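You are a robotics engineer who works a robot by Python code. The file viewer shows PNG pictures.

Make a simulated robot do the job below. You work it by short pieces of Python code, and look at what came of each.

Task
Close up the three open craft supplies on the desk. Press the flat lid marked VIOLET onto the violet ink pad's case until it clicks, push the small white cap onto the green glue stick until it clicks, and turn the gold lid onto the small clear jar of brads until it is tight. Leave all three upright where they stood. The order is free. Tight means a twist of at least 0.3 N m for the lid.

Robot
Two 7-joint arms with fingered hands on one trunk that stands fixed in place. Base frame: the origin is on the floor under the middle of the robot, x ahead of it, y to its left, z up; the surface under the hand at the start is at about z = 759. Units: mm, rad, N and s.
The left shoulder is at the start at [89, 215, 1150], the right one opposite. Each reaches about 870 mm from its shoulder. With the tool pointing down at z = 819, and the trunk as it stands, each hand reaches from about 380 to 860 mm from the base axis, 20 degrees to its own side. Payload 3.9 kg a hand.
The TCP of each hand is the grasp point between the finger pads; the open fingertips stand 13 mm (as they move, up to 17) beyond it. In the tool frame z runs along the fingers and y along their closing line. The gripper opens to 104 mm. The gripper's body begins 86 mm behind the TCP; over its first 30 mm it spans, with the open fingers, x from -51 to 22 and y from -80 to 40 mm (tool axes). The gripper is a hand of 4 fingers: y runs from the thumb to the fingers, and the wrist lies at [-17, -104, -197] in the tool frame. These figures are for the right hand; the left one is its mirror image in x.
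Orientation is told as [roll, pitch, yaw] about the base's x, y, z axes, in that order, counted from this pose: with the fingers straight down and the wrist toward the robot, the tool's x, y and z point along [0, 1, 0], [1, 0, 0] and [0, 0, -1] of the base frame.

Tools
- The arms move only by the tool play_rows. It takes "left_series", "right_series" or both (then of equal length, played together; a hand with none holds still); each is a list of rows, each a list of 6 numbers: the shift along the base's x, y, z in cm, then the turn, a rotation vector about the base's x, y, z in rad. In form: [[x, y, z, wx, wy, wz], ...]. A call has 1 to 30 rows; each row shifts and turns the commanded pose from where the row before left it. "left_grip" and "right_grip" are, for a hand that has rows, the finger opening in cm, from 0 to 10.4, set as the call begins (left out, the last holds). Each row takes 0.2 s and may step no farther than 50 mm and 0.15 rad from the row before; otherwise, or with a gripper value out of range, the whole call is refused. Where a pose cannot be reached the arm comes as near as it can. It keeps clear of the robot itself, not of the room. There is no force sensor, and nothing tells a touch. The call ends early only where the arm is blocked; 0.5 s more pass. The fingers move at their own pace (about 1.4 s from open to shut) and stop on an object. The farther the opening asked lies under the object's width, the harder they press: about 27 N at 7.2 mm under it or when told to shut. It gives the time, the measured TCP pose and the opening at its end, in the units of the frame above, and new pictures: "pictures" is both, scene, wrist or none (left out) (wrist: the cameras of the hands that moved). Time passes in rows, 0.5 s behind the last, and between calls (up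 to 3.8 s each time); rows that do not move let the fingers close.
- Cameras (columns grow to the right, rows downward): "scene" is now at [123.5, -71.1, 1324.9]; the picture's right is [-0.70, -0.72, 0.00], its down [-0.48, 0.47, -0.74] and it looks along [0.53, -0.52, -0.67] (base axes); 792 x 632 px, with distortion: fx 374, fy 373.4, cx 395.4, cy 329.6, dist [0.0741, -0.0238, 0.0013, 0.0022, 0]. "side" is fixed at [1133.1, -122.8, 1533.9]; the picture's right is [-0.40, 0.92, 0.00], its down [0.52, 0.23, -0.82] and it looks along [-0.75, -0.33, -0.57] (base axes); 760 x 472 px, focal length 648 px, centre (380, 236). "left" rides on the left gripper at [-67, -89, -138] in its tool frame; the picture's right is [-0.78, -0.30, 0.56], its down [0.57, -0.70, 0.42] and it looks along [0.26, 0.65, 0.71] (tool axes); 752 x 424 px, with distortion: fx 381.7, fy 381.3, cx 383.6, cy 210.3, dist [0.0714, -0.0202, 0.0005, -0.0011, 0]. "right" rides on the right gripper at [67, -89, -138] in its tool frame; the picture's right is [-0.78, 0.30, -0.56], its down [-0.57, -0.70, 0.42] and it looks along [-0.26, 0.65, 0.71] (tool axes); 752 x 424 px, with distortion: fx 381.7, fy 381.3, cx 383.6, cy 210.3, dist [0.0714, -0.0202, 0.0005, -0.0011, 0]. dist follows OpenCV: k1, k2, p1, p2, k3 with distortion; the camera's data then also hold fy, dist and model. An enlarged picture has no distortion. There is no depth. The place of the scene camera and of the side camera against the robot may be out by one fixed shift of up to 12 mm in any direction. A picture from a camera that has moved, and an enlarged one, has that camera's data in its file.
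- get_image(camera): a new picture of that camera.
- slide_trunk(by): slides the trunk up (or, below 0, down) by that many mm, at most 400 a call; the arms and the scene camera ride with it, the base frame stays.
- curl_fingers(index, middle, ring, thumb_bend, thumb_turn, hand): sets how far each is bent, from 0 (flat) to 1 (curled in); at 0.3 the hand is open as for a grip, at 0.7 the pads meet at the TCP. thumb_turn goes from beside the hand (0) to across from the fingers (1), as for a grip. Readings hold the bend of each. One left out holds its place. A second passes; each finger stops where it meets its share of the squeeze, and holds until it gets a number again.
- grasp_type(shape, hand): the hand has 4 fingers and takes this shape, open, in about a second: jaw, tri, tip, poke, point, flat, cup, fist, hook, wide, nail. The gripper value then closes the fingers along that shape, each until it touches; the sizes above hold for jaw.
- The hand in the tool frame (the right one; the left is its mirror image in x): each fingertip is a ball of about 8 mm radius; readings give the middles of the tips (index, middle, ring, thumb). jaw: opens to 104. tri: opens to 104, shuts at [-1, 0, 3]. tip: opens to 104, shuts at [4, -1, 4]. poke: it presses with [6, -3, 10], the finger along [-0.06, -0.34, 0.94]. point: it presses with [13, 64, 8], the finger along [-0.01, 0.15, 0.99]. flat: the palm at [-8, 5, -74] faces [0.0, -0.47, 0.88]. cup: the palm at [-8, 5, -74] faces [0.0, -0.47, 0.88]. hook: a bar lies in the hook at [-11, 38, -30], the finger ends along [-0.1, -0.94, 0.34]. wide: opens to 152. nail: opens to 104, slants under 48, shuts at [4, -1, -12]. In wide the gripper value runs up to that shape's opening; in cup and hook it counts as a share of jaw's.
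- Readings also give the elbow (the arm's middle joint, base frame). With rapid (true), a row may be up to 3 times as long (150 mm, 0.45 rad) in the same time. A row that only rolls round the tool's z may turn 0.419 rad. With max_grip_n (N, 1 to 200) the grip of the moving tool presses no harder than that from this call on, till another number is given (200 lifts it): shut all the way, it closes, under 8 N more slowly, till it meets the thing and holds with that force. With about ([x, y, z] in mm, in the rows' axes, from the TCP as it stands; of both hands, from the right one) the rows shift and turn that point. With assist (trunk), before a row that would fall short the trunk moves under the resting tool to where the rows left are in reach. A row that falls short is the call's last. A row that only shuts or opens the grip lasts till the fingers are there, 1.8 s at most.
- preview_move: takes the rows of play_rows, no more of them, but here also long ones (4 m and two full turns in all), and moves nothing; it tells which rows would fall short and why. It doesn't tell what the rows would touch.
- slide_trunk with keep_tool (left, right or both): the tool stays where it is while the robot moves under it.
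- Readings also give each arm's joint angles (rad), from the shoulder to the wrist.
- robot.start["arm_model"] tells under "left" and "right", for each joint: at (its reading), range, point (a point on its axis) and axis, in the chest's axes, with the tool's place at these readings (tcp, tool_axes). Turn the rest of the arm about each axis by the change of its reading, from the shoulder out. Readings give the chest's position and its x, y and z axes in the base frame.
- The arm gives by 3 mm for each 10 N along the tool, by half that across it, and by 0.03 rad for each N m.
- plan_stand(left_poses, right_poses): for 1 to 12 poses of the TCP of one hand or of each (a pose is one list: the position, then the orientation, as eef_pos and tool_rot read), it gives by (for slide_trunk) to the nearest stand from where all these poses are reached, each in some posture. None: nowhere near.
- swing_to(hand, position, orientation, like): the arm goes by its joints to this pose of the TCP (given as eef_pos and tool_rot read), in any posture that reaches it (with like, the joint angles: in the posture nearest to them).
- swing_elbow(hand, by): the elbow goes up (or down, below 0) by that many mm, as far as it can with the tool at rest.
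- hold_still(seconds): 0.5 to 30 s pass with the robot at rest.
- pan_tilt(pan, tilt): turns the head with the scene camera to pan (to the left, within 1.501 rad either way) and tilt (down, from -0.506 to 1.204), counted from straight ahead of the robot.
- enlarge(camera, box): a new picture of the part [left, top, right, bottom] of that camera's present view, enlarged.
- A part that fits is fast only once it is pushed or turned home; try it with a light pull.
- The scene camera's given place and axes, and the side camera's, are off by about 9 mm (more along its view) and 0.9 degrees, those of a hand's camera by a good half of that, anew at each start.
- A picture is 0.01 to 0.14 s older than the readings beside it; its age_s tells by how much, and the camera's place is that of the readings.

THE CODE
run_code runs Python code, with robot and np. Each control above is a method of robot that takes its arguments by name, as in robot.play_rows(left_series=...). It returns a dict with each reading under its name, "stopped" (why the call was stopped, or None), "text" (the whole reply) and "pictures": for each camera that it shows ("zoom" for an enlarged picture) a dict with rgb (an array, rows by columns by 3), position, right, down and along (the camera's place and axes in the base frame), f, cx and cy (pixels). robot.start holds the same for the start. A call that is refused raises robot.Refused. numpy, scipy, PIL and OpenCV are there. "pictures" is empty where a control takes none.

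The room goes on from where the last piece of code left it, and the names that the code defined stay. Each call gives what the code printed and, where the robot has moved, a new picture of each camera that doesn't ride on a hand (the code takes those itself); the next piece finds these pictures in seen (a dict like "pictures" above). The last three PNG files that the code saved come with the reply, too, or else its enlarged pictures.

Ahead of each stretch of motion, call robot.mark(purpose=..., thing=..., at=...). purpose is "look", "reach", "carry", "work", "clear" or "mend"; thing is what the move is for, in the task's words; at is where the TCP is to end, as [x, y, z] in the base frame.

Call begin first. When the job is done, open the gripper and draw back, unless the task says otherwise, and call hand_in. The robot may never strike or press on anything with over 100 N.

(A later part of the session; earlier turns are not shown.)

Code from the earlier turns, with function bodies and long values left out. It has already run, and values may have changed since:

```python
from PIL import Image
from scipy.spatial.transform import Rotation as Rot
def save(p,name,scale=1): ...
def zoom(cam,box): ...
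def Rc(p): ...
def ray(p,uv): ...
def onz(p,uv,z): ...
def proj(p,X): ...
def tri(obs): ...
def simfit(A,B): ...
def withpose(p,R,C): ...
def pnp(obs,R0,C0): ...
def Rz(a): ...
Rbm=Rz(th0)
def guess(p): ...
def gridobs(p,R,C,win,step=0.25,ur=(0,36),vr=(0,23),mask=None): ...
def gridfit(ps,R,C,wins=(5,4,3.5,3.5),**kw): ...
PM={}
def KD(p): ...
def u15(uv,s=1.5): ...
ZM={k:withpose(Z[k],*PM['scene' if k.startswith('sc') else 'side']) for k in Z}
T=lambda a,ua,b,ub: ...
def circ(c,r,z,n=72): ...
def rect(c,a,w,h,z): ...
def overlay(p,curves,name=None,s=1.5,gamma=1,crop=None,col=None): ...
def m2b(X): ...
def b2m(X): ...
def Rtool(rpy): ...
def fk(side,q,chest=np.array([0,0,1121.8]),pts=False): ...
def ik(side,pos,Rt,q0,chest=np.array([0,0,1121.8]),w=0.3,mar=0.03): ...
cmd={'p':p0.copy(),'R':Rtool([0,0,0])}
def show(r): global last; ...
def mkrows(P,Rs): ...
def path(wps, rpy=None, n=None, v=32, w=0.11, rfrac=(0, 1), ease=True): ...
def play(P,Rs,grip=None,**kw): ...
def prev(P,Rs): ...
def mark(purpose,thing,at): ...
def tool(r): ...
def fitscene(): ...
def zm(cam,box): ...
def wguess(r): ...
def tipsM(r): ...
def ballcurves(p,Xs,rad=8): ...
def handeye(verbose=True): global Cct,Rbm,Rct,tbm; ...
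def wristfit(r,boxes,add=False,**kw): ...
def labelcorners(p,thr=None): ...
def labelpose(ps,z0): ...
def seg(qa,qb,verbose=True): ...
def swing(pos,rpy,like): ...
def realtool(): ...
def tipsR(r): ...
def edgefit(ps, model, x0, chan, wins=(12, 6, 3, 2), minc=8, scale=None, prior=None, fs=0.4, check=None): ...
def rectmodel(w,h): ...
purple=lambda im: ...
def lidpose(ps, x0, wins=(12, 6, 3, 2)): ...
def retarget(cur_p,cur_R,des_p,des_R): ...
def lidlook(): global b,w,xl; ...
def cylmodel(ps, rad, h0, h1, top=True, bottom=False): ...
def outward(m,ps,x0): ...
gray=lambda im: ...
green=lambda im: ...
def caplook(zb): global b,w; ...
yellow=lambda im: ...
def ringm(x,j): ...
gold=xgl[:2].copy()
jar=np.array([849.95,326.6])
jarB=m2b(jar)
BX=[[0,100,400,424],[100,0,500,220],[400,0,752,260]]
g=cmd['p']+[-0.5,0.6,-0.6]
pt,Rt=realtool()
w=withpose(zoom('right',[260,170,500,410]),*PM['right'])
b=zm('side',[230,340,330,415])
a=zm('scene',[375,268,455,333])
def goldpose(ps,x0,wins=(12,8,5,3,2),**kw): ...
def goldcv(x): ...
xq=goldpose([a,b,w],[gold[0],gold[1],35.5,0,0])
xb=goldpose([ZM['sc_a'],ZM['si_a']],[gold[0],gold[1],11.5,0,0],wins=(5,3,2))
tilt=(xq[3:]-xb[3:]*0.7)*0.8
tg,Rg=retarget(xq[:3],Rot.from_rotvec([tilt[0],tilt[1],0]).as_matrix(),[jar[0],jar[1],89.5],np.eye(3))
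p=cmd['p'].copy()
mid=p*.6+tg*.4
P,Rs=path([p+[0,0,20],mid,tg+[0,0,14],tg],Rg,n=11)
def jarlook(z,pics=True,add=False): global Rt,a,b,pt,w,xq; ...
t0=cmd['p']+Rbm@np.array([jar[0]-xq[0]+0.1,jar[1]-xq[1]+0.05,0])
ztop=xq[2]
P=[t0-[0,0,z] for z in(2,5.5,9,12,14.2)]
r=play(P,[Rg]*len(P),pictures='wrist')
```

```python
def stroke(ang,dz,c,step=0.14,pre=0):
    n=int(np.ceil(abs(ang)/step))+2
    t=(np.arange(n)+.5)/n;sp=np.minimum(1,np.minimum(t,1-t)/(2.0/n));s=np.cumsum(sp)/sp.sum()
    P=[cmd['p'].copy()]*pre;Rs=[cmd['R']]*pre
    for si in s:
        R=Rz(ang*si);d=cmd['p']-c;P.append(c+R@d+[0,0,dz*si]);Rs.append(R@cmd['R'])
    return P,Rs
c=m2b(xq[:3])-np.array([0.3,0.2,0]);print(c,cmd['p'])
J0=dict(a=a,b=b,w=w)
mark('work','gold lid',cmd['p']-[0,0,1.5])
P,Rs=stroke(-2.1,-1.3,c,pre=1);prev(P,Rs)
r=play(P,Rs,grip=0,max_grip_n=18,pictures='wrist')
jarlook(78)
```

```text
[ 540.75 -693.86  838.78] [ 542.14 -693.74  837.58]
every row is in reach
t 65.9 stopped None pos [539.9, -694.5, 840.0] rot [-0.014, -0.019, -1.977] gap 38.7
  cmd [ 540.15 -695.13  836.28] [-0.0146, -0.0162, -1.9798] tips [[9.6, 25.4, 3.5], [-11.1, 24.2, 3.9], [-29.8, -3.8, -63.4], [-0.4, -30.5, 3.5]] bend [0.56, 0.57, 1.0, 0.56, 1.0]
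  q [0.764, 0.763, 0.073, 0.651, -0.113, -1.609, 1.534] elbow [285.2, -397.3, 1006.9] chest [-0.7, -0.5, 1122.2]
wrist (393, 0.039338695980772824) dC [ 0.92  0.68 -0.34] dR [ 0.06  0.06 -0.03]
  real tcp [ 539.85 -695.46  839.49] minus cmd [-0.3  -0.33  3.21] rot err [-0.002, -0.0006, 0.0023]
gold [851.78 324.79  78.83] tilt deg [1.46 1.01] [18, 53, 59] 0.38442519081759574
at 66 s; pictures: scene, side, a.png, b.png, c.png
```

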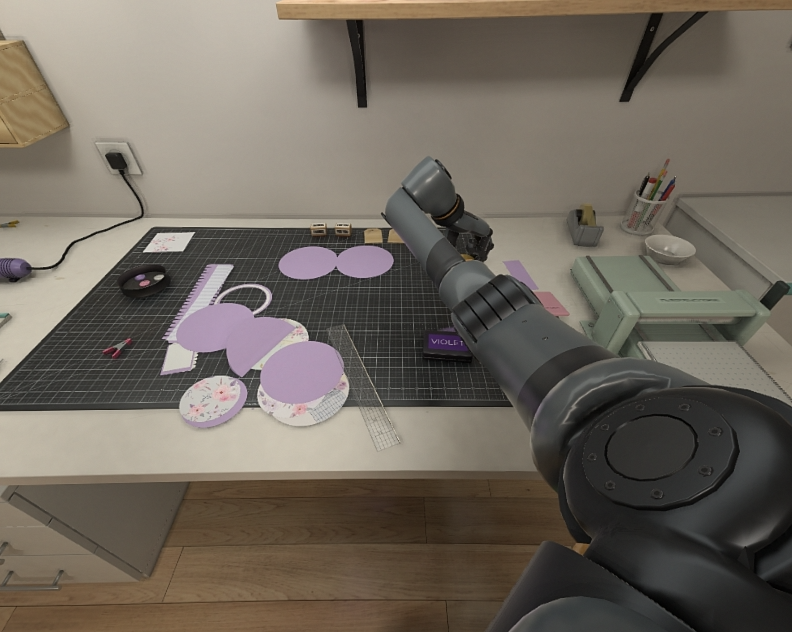

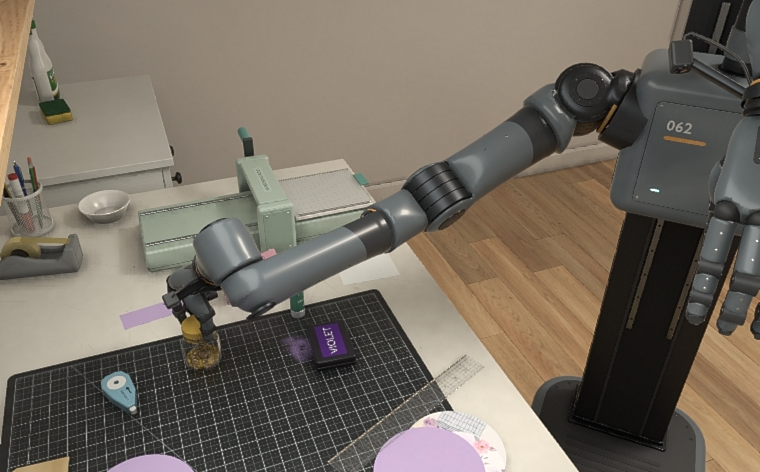

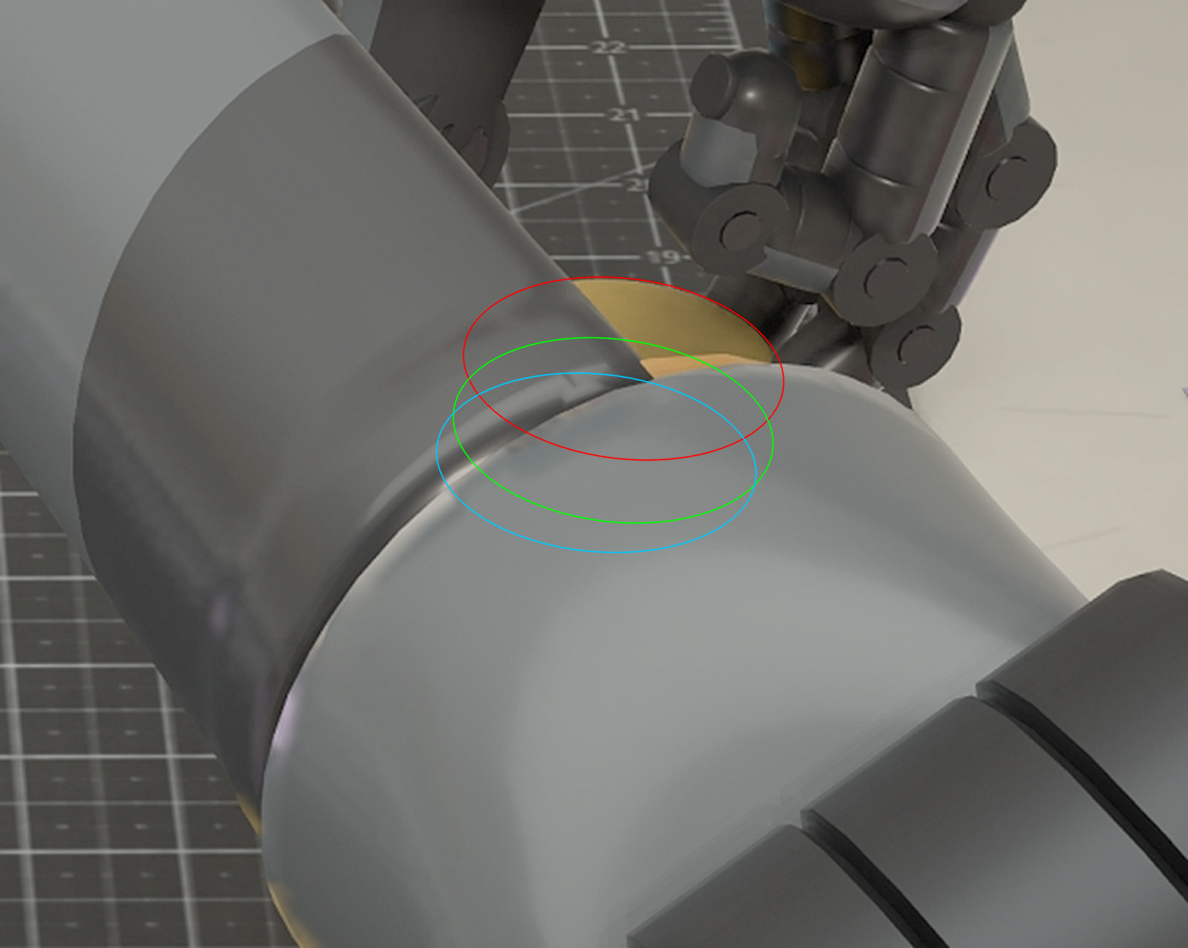

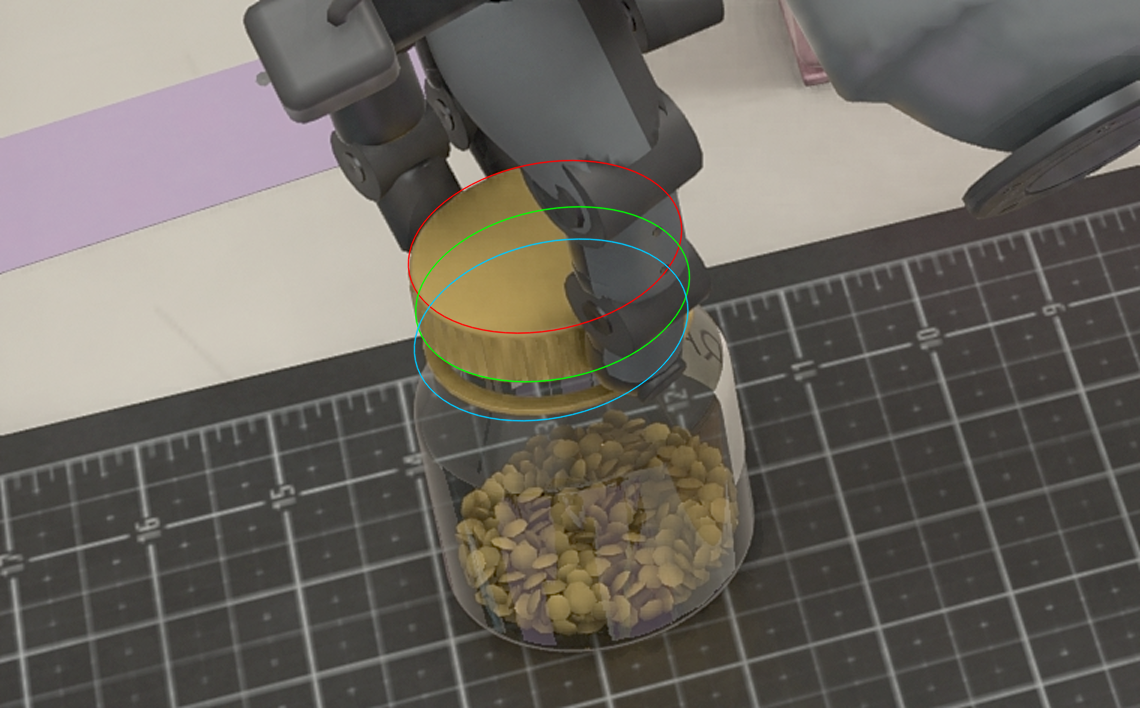

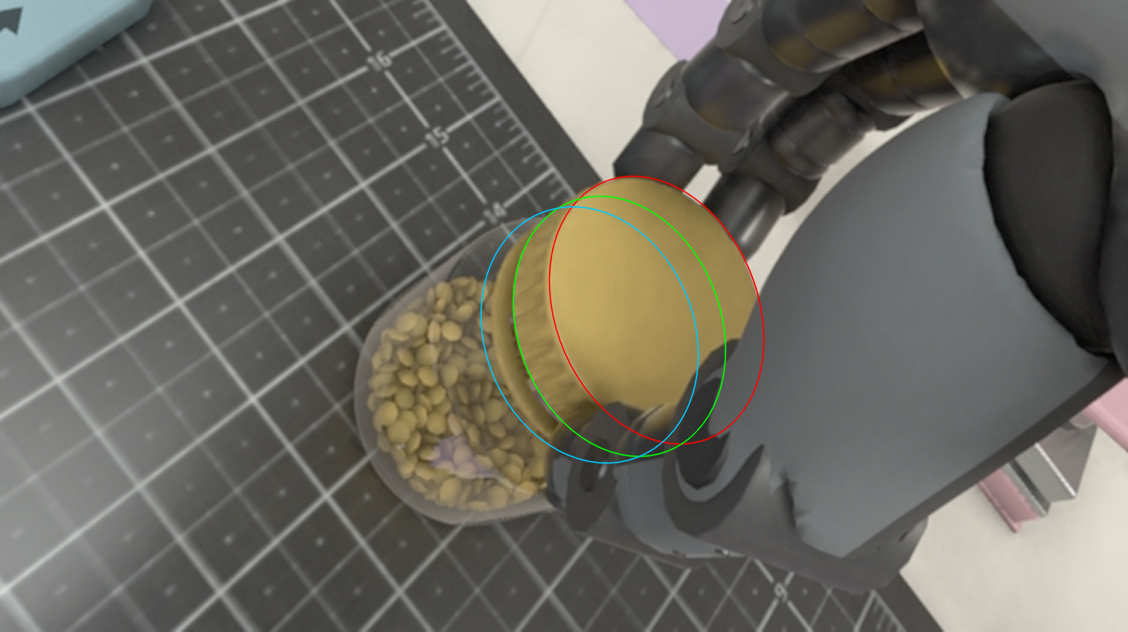

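```python
J1=dict(a=a,b=b,w=w)
c=m2b([851.2,325.0,0]);c[2]=0
mark('mend','small clear jar of brads',cmd['p'])
P,Rs=stroke(2.1,0,c,step=0.145)
P=[p+[0,0,min(2.0,1.0*(i+1))] for i,p in enumerate(P)]
r=play(P,Rs,pictures='wrist')
jarlook(79,pics=False);J2=dict(a=a,b=b,w=w)
mark('work','gold lid',cmd['p']-[0,0,8])
p=cmd['p'].copy();Rg=cmd['R']
r=play([p-[0,0,z] for z in(0,2.5,5.5,8)],[Rg]*4,grip=0,max_grip_n=27,pictures='wrist')
jarlook(79,pics=False);J3=dict(a=a,b=b,w=w)
Image.fromarray(np.hstack([overlay(J['a'],[],gamma=.7)[150:900,330:850] for J in(J0,J2,J3)])).save('a.png')
Image.fromarray(np.hstack([overlay(J['w'],[],gamma=.7)[100:600,330:830] for J in(J0,J2,J3)])).save('b.png')
```

```text
t 69.6 stopped None pos [540.7, -693.6, 839.7] rot [-0.013, -0.023, 0.119] gap 38.4
  cmd [ 541.03 -693.49  838.28] [-0.0146, -0.0162, 0.1202] tips [[8.9, 27.2, 3.7], [-11.0, 25.7, 4.0], [-29.8, -3.8, -63.4], [0.4, -30.1, 3.0]] bend [0.55, 0.57, 1.0, 0.56, 1.0]
  q [0.433, 1.028, 0.297, 0.897, 1.152, -1.258, -0.744] elbow [188.9, -466.6, 1013.5] chest [-0.4, -0.7, 1122.0]
wrist (1360, 0.024884756684031374) dC [-0.29  0.24 -0.11] dR [ 0.11 -0.09 -0.08]
  real tcp [ 540.9  -693.94  839.62] minus cmd [-0.14 -0.44  1.34] rot err [0.0017, -0.0065, -0.0039]
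gold [851.49 324.92  79.32] tilt deg [-0.38  0.36] [80, 53, 57] 0.4415078943716567
t 70.6 stopped None pos [540.2, -692.8, 837.6] rot [-0.022, -0.024, 0.122] gap 36.8
  cmd [ 541.03 -693.49  830.28] [-0.0146, -0.0162, 0.1202] tips [[8.3, 25.7, 3.7], [-10.6, 24.9, 3.4], [-29.8, -3.8, -63.4], [-1.7, -29.9, 1.3]] bend [0.56, 0.57, 1.0, 0.6, 1.0]
  q [0.438, 1.026, 0.291, 0.888, 1.15, -1.25, -0.754] elbow [193.9, -465.9, 1010.7] chest [-1.6, 1.4, 1122.2]
wrist (1347, 0.024918767399435056) dC [0.06 1.17 0.74] dR [ 0.06 -0.02 -0.02]
  real tcp [ 540.85 -693.83  838.32] minus cmd [-0.18 -0.34  8.03] rot err [-0.0068, -0.0081, 0.0006]
gold [851.63 325.35  79.31] tilt deg [-0.55  0.16] [81, 52, 58] 0.4719453466521789
at 71 s; pictures: scene, side, a.png, b.png
```

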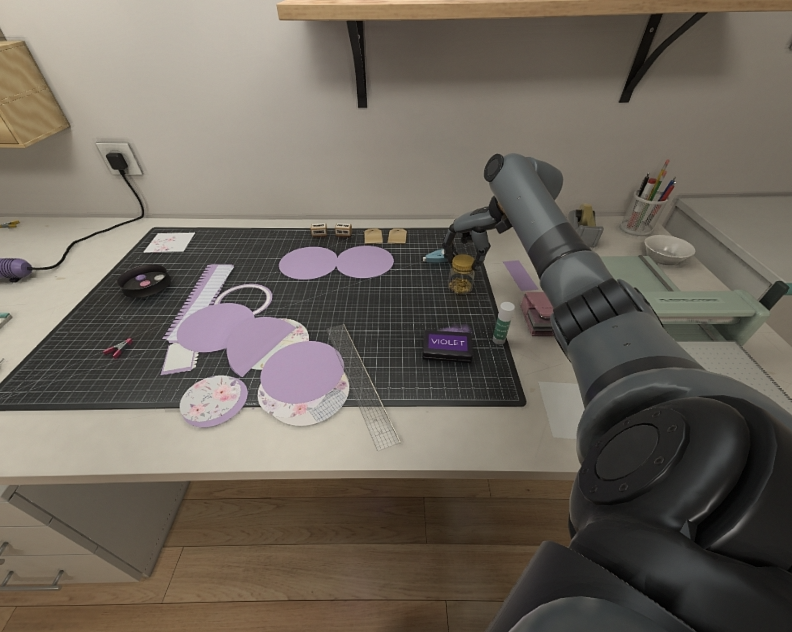

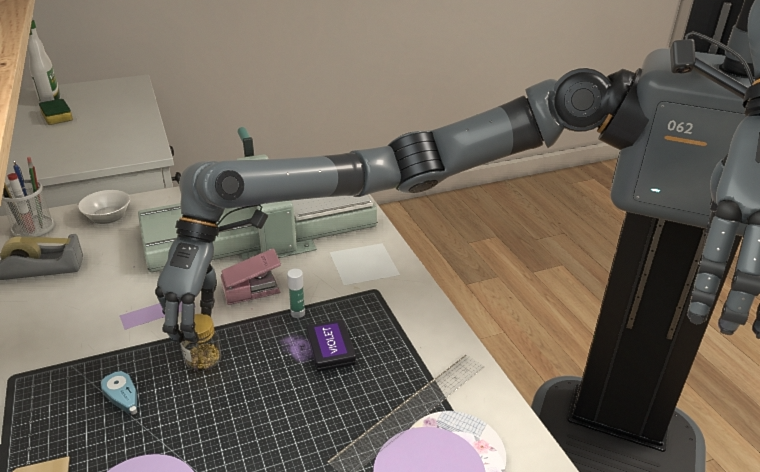

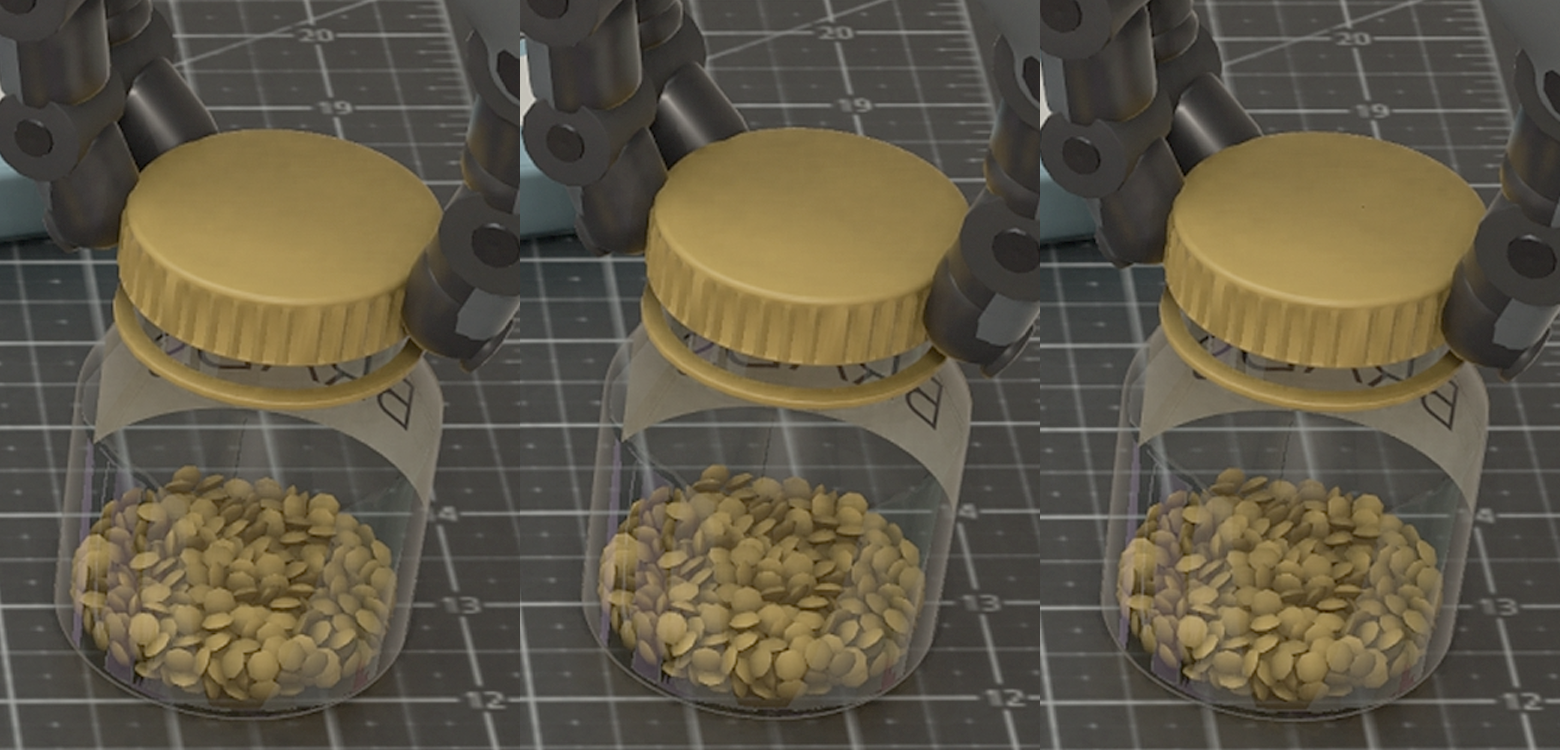

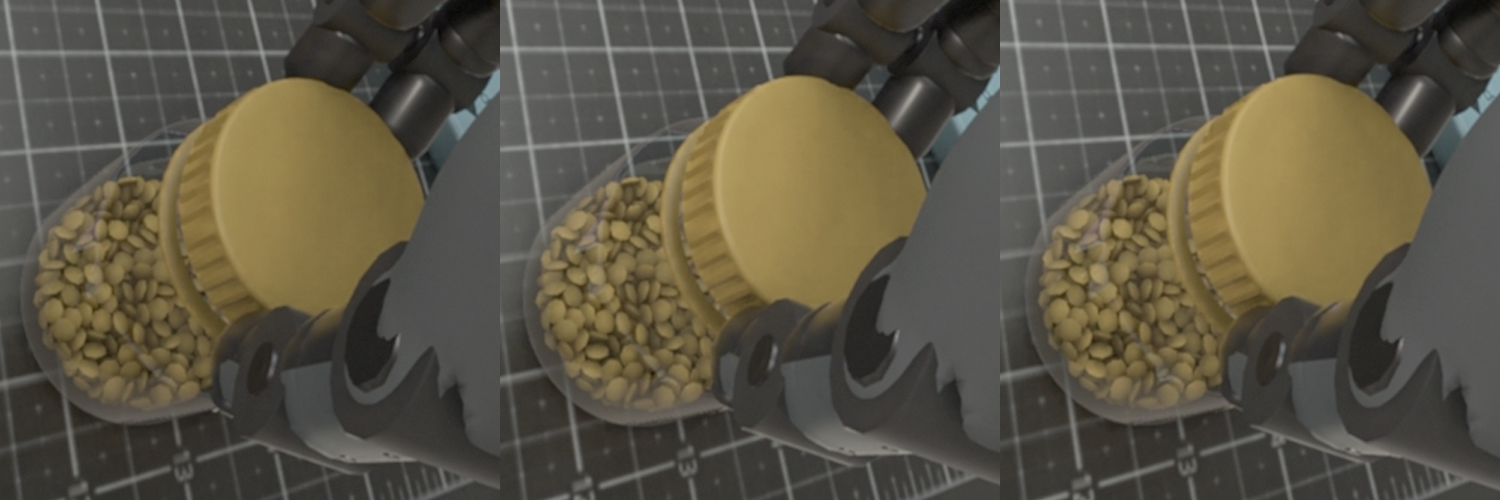

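```python
c=m2b([851.4,325.2,0]);c[2]=0
P,Rs=stroke(-0.5,-1.0,c,step=0.12)
r=play(P,Rs,pictures='wrist')
jarlook(79,pics=False);J4=dict(a=a,b=b,w=w)
def cmp(Js):
    Image.fromarray(np.hstack([overlay(J['a'],[],gamma=.7)[150:900,330:850] for J in Js])).save('a.png')
    Image.fromarray(np.hstack([overlay(J['w'],[],gamma=.7)[100:600,330:830] for J in Js])).save('b.png')
    Image.fromarray(np.hstack([overlay(J['b'],[],gamma=.7)[100:700,330:830] for J in Js])).save('c.png')
cmp([J3,J4])
```

```text
t 72.3 stopped None pos [540.5, -693.3, 837.2] rot [-0.017, -0.027, -0.372] gap 36.3
  cmd [ 541.33 -694.03  829.28] [-0.0146, -0.0162, -0.3798] tips [[9.0, 26.6, 3.7], [-10.6, 24.9, 3.4], [-29.8, -3.8, -63.4], [-1.7, -29.9, 1.3]] bend [0.56, 0.57, 1.0, 0.6, 1.0]
  q [0.257, 0.935, 0.309, 1.199, 0.78, -1.133, -0.049] elbow [163.8, -457.5, 972.7] chest [-1.8, 1.4, 1122.1]
wrist (1172, 0.028117218340543475) dC [0.12 1.14 0.53] dR [-0.05 -0.11  0.02]
  real tcp [ 541.35 -694.45  837.98] minus cmd [ 0.02 -0.42  8.7 ] rot err [-0.008, -0.0103, 0.0075]
gold [851.67 325.42  78.96] tilt deg [-0.4   0.86] [64, 68, 57] 0.47880501759868593
at 72 s; pictures: scene, side, a.png, b.png, c.png
```

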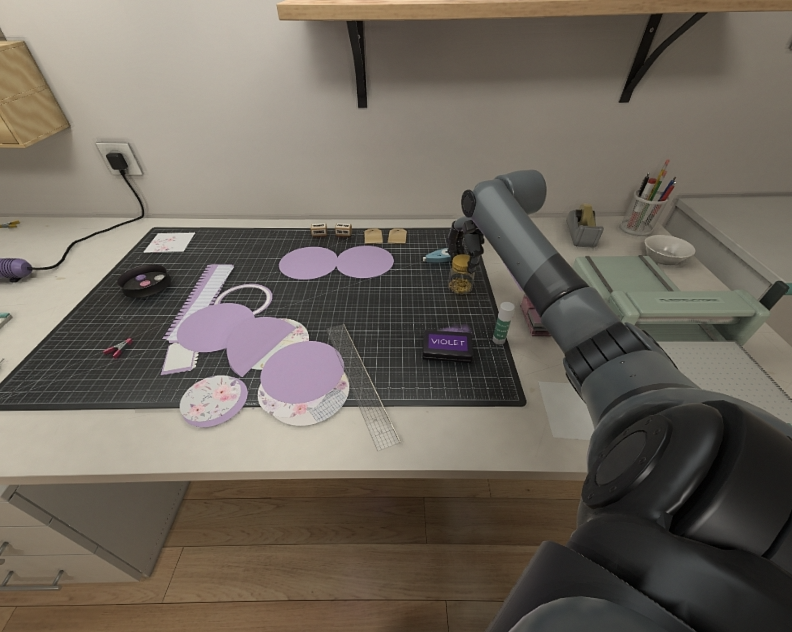

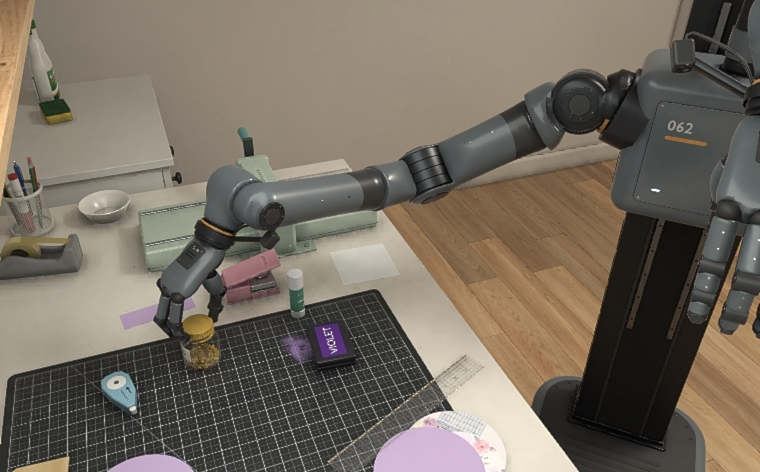

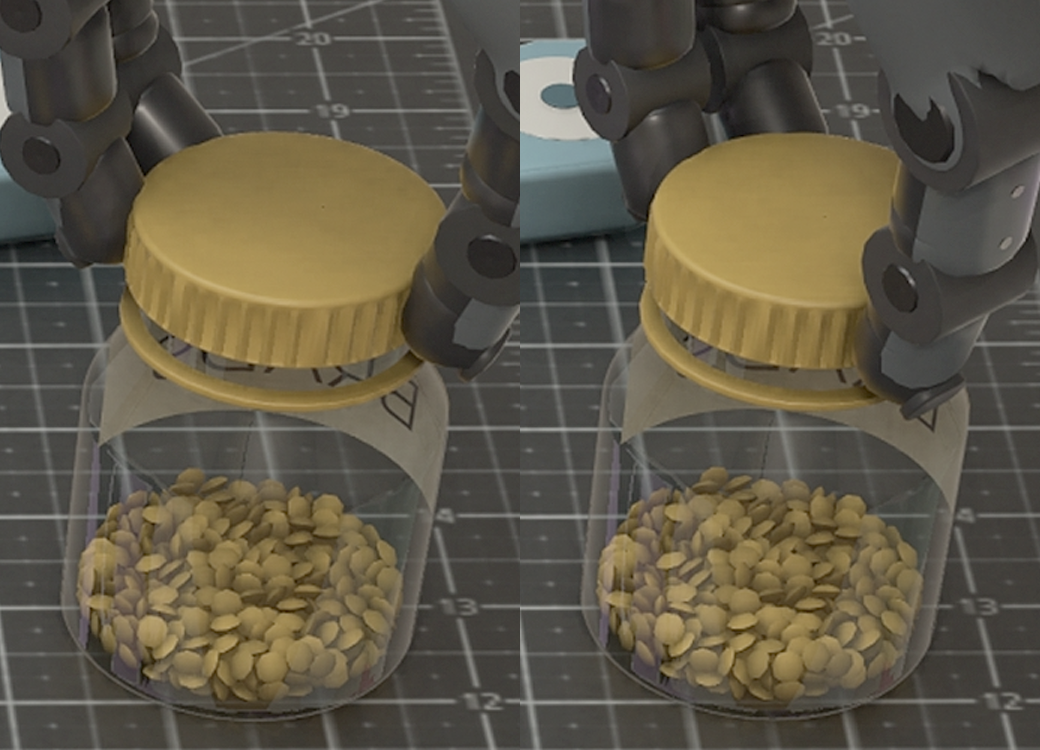

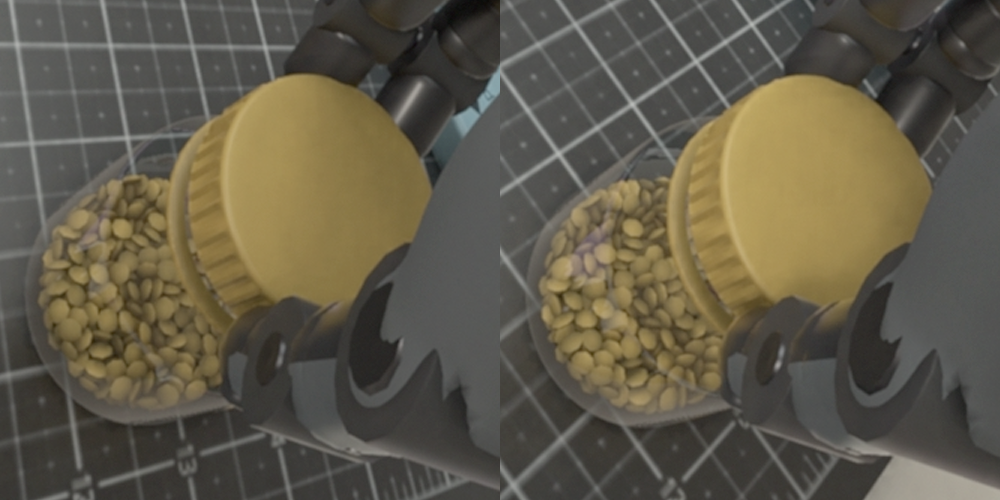

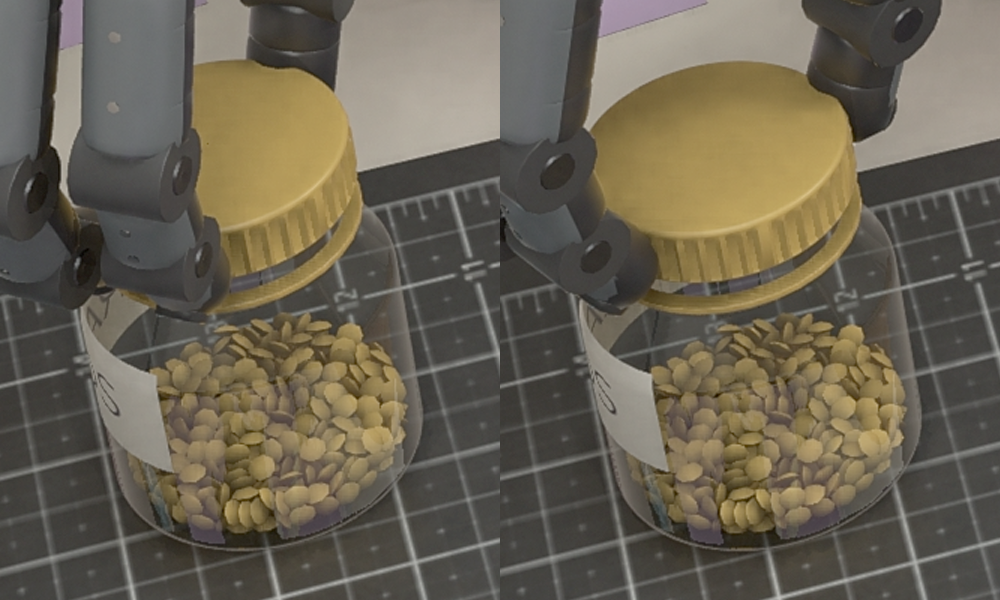

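```python
c=m2b([851.6,325.3,0]);c[2]=0
P,Rs=stroke(-1.55,-1.0,c,step=0.14)
r=play(P,Rs,pictures='wrist')
jarlook(78,pics=False);J5=dict(a=a,b=b,w=w)
cmp([J4,J5])
```

```text
t 75.5 stopped None pos [541.5, -694.2, 835.6] rot [-0.009, -0.02, -1.922] gap 35.5
  cmd [ 540.6  -695.82  828.28] [-0.0146, -0.0162, -1.9298] tips [[9.5, 25.9, 3.6], [-10.6, 24.9, 3.4], [-29.8, -3.8, -63.4], [-0.8, -30.4, 3.0]] bend [0.56, 0.57, 1.0, 0.6, 1.0]
  q [0.723, 0.77, 0.063, 0.705, -0.086, -1.592, 1.501] elbow [276.9, -399.7, 1000.6] chest [-1.9, 2.3, 1121.5]
wrist (417, 0.03900875365143315) dC [1.97 0.17 1.14] dR [-0.04 -0.04 -0.11]
  real tcp [ 540.21 -695.82  836.81] minus cmd [-0.39 -0.01  8.52] rot err [-0.0072, -0.0044, 0.0067]
gold [851.38 325.75  77.92] tilt deg [0.48 0.83] [31, 55, 56] 0.347151690991677
at 75 s; pictures: scene, side, a.png, b.png, c.png
```

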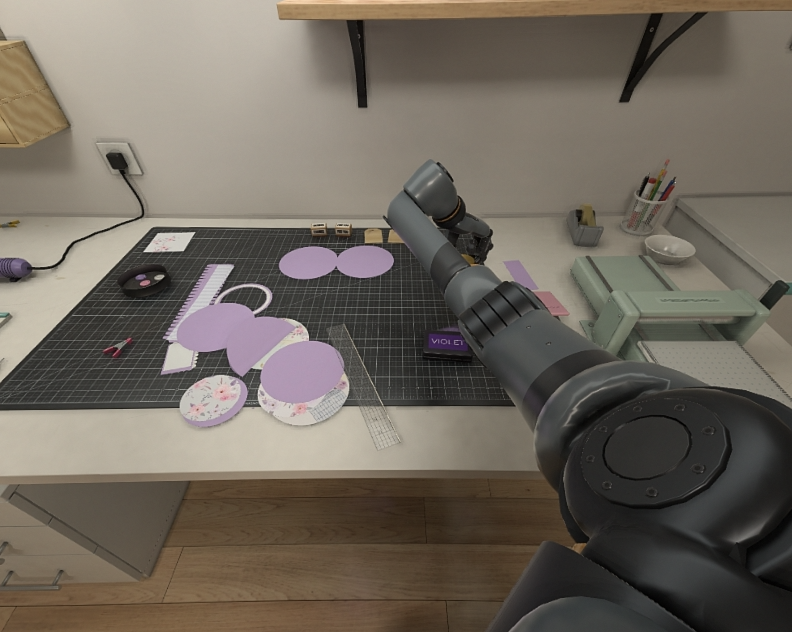

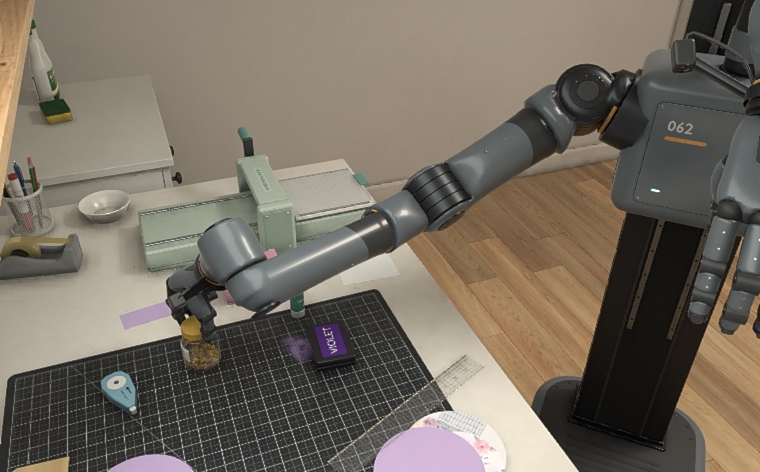

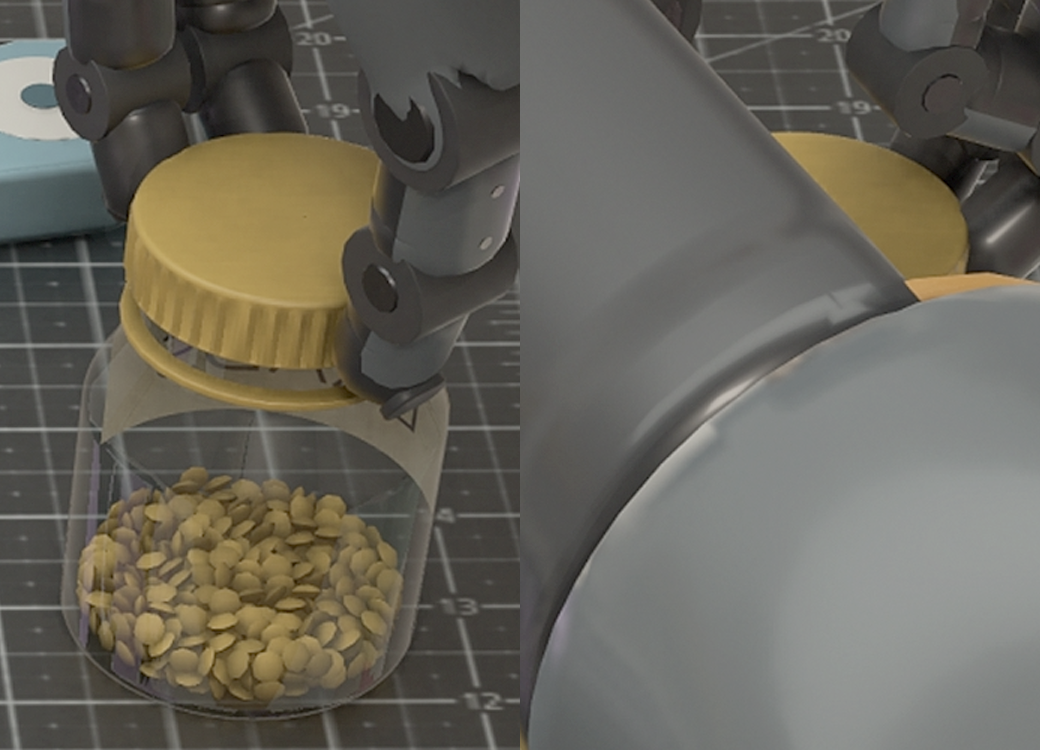

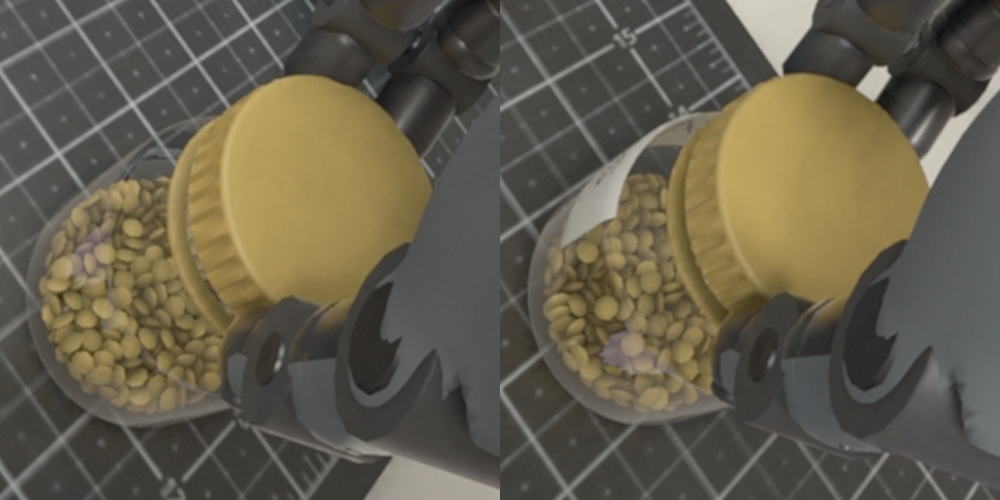

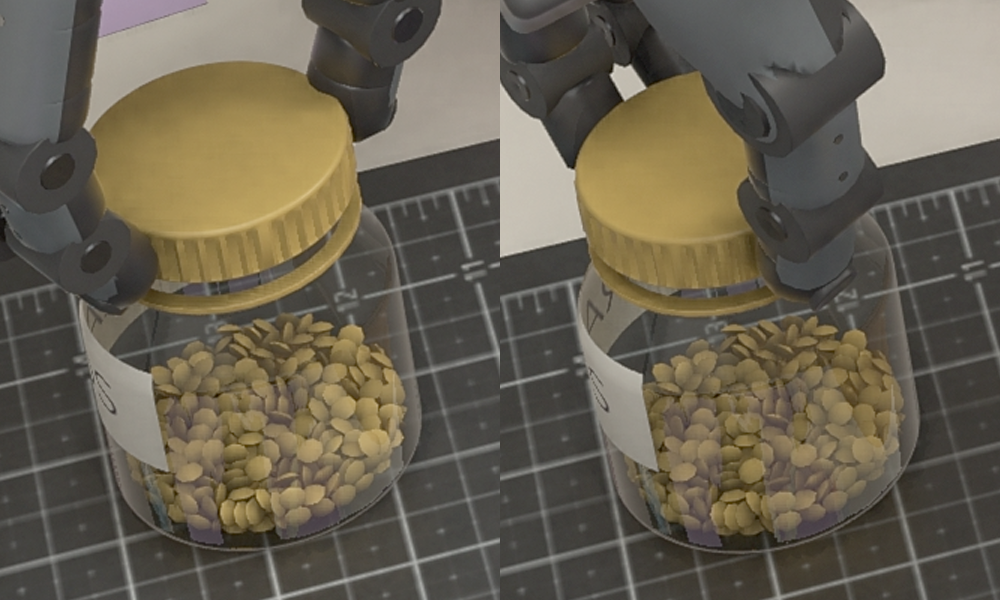

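```python
def regrip(y_new=0.12):
    global r
    lidB=m2b(xq[:3]);p=cmd['p'].copy();zr=pt[2]-0.2
    r=play([np.r_[p[:2],p[2]+(zr-p[2])*s] for s in(.5,1)],[cmd['R']]*2)
    Rn=Rtool([0,-0.012,y_new]);tg=lidB-np.array([0.3,-0.3,0])-Rn@np.array([-0.3,-1.0,0]);tg[2]=lidB[2]+0.1
    ang=np.linalg.norm(Rot.from_matrix(Rn@cmd['R'].T).as_rotvec())
    P,Rs=path([tg],Rn,n=int(np.ceil(ang/0.22*1.25)))
    P=[cmd['p'].copy()]*3+list(P);Rs=[cmd['R']]*3+Rs
    r=play(P,Rs,grip=68,rapid=True,pictures='wrist')
def pressturn(ang,push,dz,step=0.14):
    global r
    c=m2b(xq[:3])-np.array([0.0,-0.2,0]);c[2]=0
    p=cmd['p'].copy();P0=[p-[0,0,push*s] for s in(.3,.7,1)]
    cmd['p']=P0[-1];P,Rs=stroke(ang,dz,c,step=step);cmd['p']=p
    r=play(P0+P,[cmd['R']]*3+Rs,pictures='wrist')
mark('work','gold lid',m2b(xq[:3])-[0,0,1.5])
regrip()
jarlook(78,pics=False);J6=dict(a=a,b=b,w=w);print(tipsR(r))
r=play([cmd['p'].copy()],[cmd['R']],grip=0,max_grip_n=27,pictures='wrist')
jarlook(78,pics=False);J7=dict(a=a,b=b,w=w);print(tipsR(r))
cmp([J6,J7])
```

```text
t 76.4 stopped None pos [540.0, -696.2, 836.9] rot [-0.015, -0.017, -1.924] gap 35.4
  cmd [ 540.6  -695.82  836.61] [-0.0146, -0.0162, -1.9298] tips [[9.5, 25.9, 3.6], [-10.6, 24.7, 4.5], [-29.8, -3.8, -63.4], [-0.8, -30.4, 3.0]] bend [0.55, 0.57, 1.0, 0.6, 1.0]
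  q [0.721, 0.771, 0.066, 0.716, -0.084, -1.606, 1.496] elbow [272.7, -400.0, 1000.1] chest [-1.2, 0.8, 1121.0]
t 81.0 stopped None pos [541.6, -694.8, 836.9] rot [0.003, -0.014, 0.118] gap 67.9
  cmd [ 541.18 -693.96  837.52] [0.0, -0.012, 0.12] tips [[11.1, 41.6, 3.7], [-10.7, 41.7, 3.5], [-30.3, -7.2, -54.9], [-0.1, -43.2, 3.3]] bend [0.44, 0.44, 0.95, 0.44, 0.99]
  q [0.461, 1.033, 0.278, 0.855, 1.159, -1.264, -0.756] elbow [197.7, -463.9, 1014.7] chest [-0.3, -1.3, 1123.2]
wrist (1357, 0.025982040398852144) dC [ 0.25 -0.6  -0.05] dR [ 0.08 -0.07  0.08]
  real tcp [ 540.92 -694.9   836.94] minus cmd [-0.26 -0.95 -0.58] rot err [0.0009, -0.0012, -0.0024]
gold [851.55 325.83  78.1 ] tilt deg [-0.43  0.44] [107, 58, 56] 0.481280025715381
[[811.65 343.2   74.31]
 [825.05 360.4   74.48]
 [876.26 345.18 132.2 ]
 [885.24 299.61  73.57]]
t 82.5 stopped None pos [541.8, -694.7, 836.7] rot [0.002, -0.012, 0.117] gap 42.5
  cmd [ 541.18 -693.96  837.52] [0.0, -0.012, 0.12] tips [[8.3, 28.2, 3.8], [-10.9, 26.7, 4.7], [-30.2, -7.3, -55.2], [0.7, -31.1, 3.1]] bend [0.54, 0.55, 0.96, 0.52, 1.0]
  q [0.461, 1.033, 0.278, 0.855, 1.157, -1.264, -0.756] elbow [197.7, -463.9, 1014.7] chest [-0.2, -1.3, 1123.2]
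wrist (1339, 0.024669436270774715) dC [ 0.6  -0.65 -0.22] dR [-0.01 -0.08  0.02]
  real tcp [ 541.02 -694.84  836.64] minus cmd [-0.15 -0.89 -0.88] rot err [0.0009, -0.0007, -0.0034]
gold [850.59 326.03  78.2 ] tilt deg [-0.68  0.48] [80, 53, 56] 0.46915839641264484
[[823.81 337.18  73.72]
 [836.86 351.34  72.77]
 [876.16 345.06 132.2 ]
 [875.1  306.46  73.65]]
at 83 s; pictures: scene, side, a.png, b.png, c.png
```

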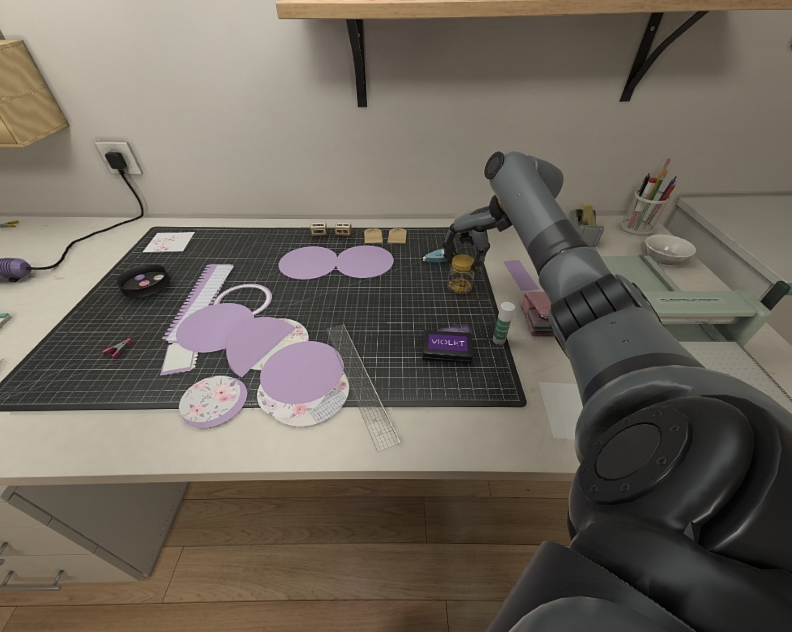

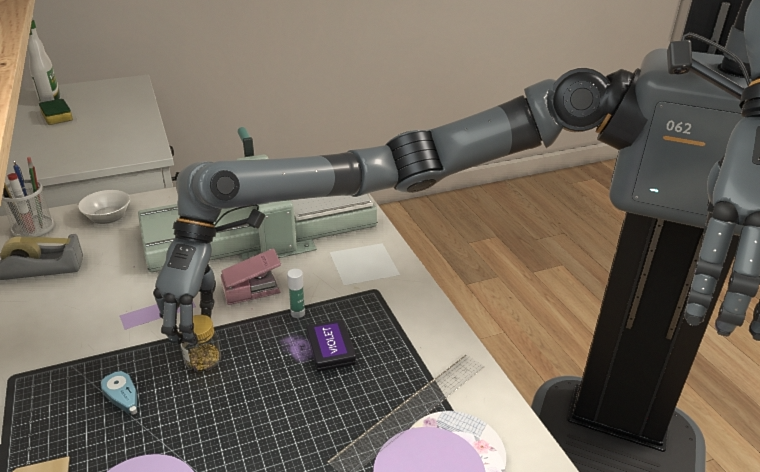

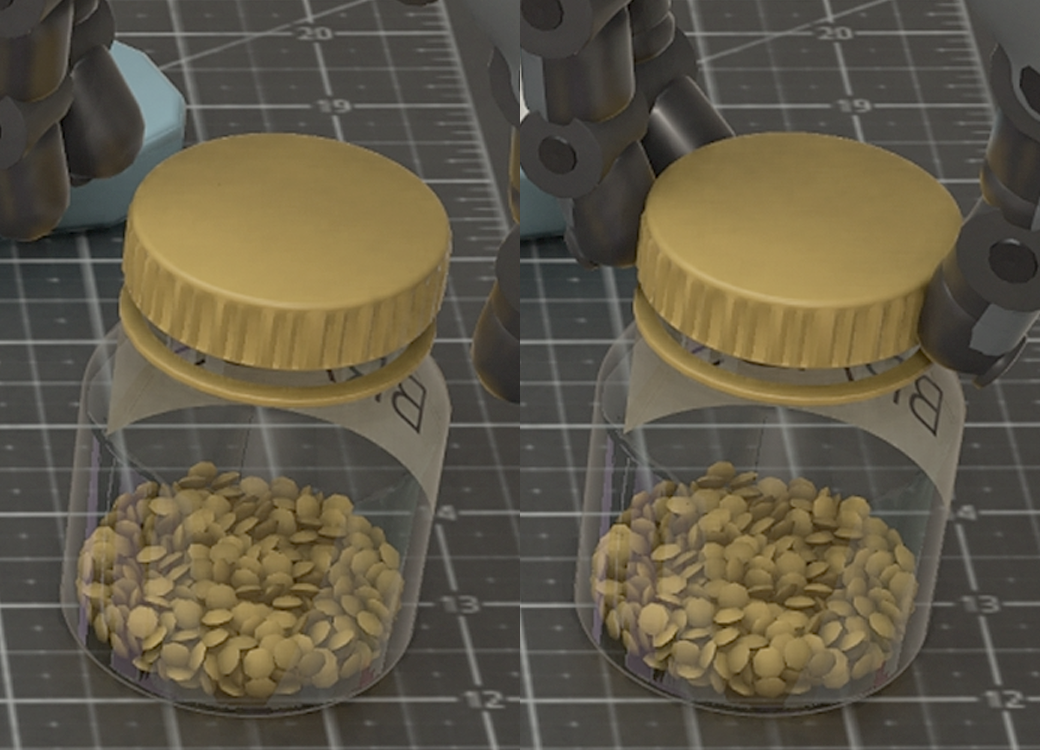

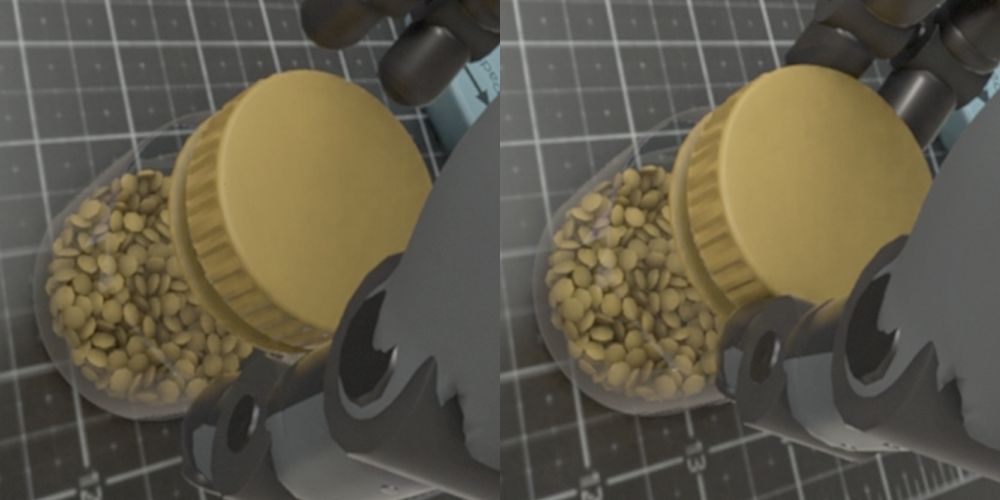

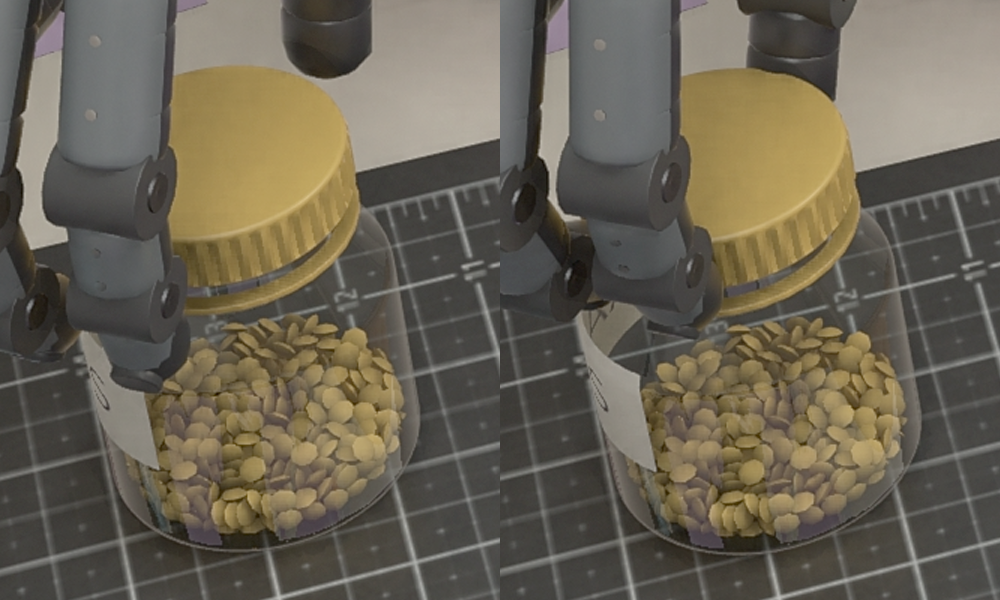

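```python
pressturn(-2.08,10.3,-1.4)
jarlook(77,pics=False);J8=dict(a=a,b=b,w=w);print(tipsR(r))
cmp([J7,J8])
```

```text
t 87.1 stopped None pos [541.7, -694.4, 833.4] rot [0.009, -0.017, -1.957] gap 36.5
  cmd [ 541.46 -694.1   825.82] [0.0, -0.012, -1.96] tips [[9.0, 27.3, 4.2], [-10.6, 25.8, 3.7], [-29.3, -4.3, -64.8], [-0.3, -29.7, 2.7]] bend [0.55, 0.56, 1.0, 0.6, 1.0]
  q [0.733, 0.756, 0.08, 0.684, -0.108, -1.585, 1.538] elbow [279.7, -394.7, 1001.6] chest [-2.0, 1.0, 1122.0]
wrist (414, 0.040522801684024744) dC [-0.24  0.07  0.7 ] dR [-0.02 -0.03 -0.  ]
  real tcp [ 541.86 -694.34  834.17] minus cmd [ 0.4  -0.24  8.35] rot err [-0.0085, -0.006, 0.0031]
gold [849.63 326.81  76.74] tilt deg [0.38 0.88] [39, 54, 54] 0.43169586507322005
[[871.87 345.46  71.02]
 [878.13 326.82  71.33]
 [856.87 296.87 139.14]
 [823.   314.64  71.46]]
at 87 s; pictures: scene, side, a.png, b.png, c.png
```

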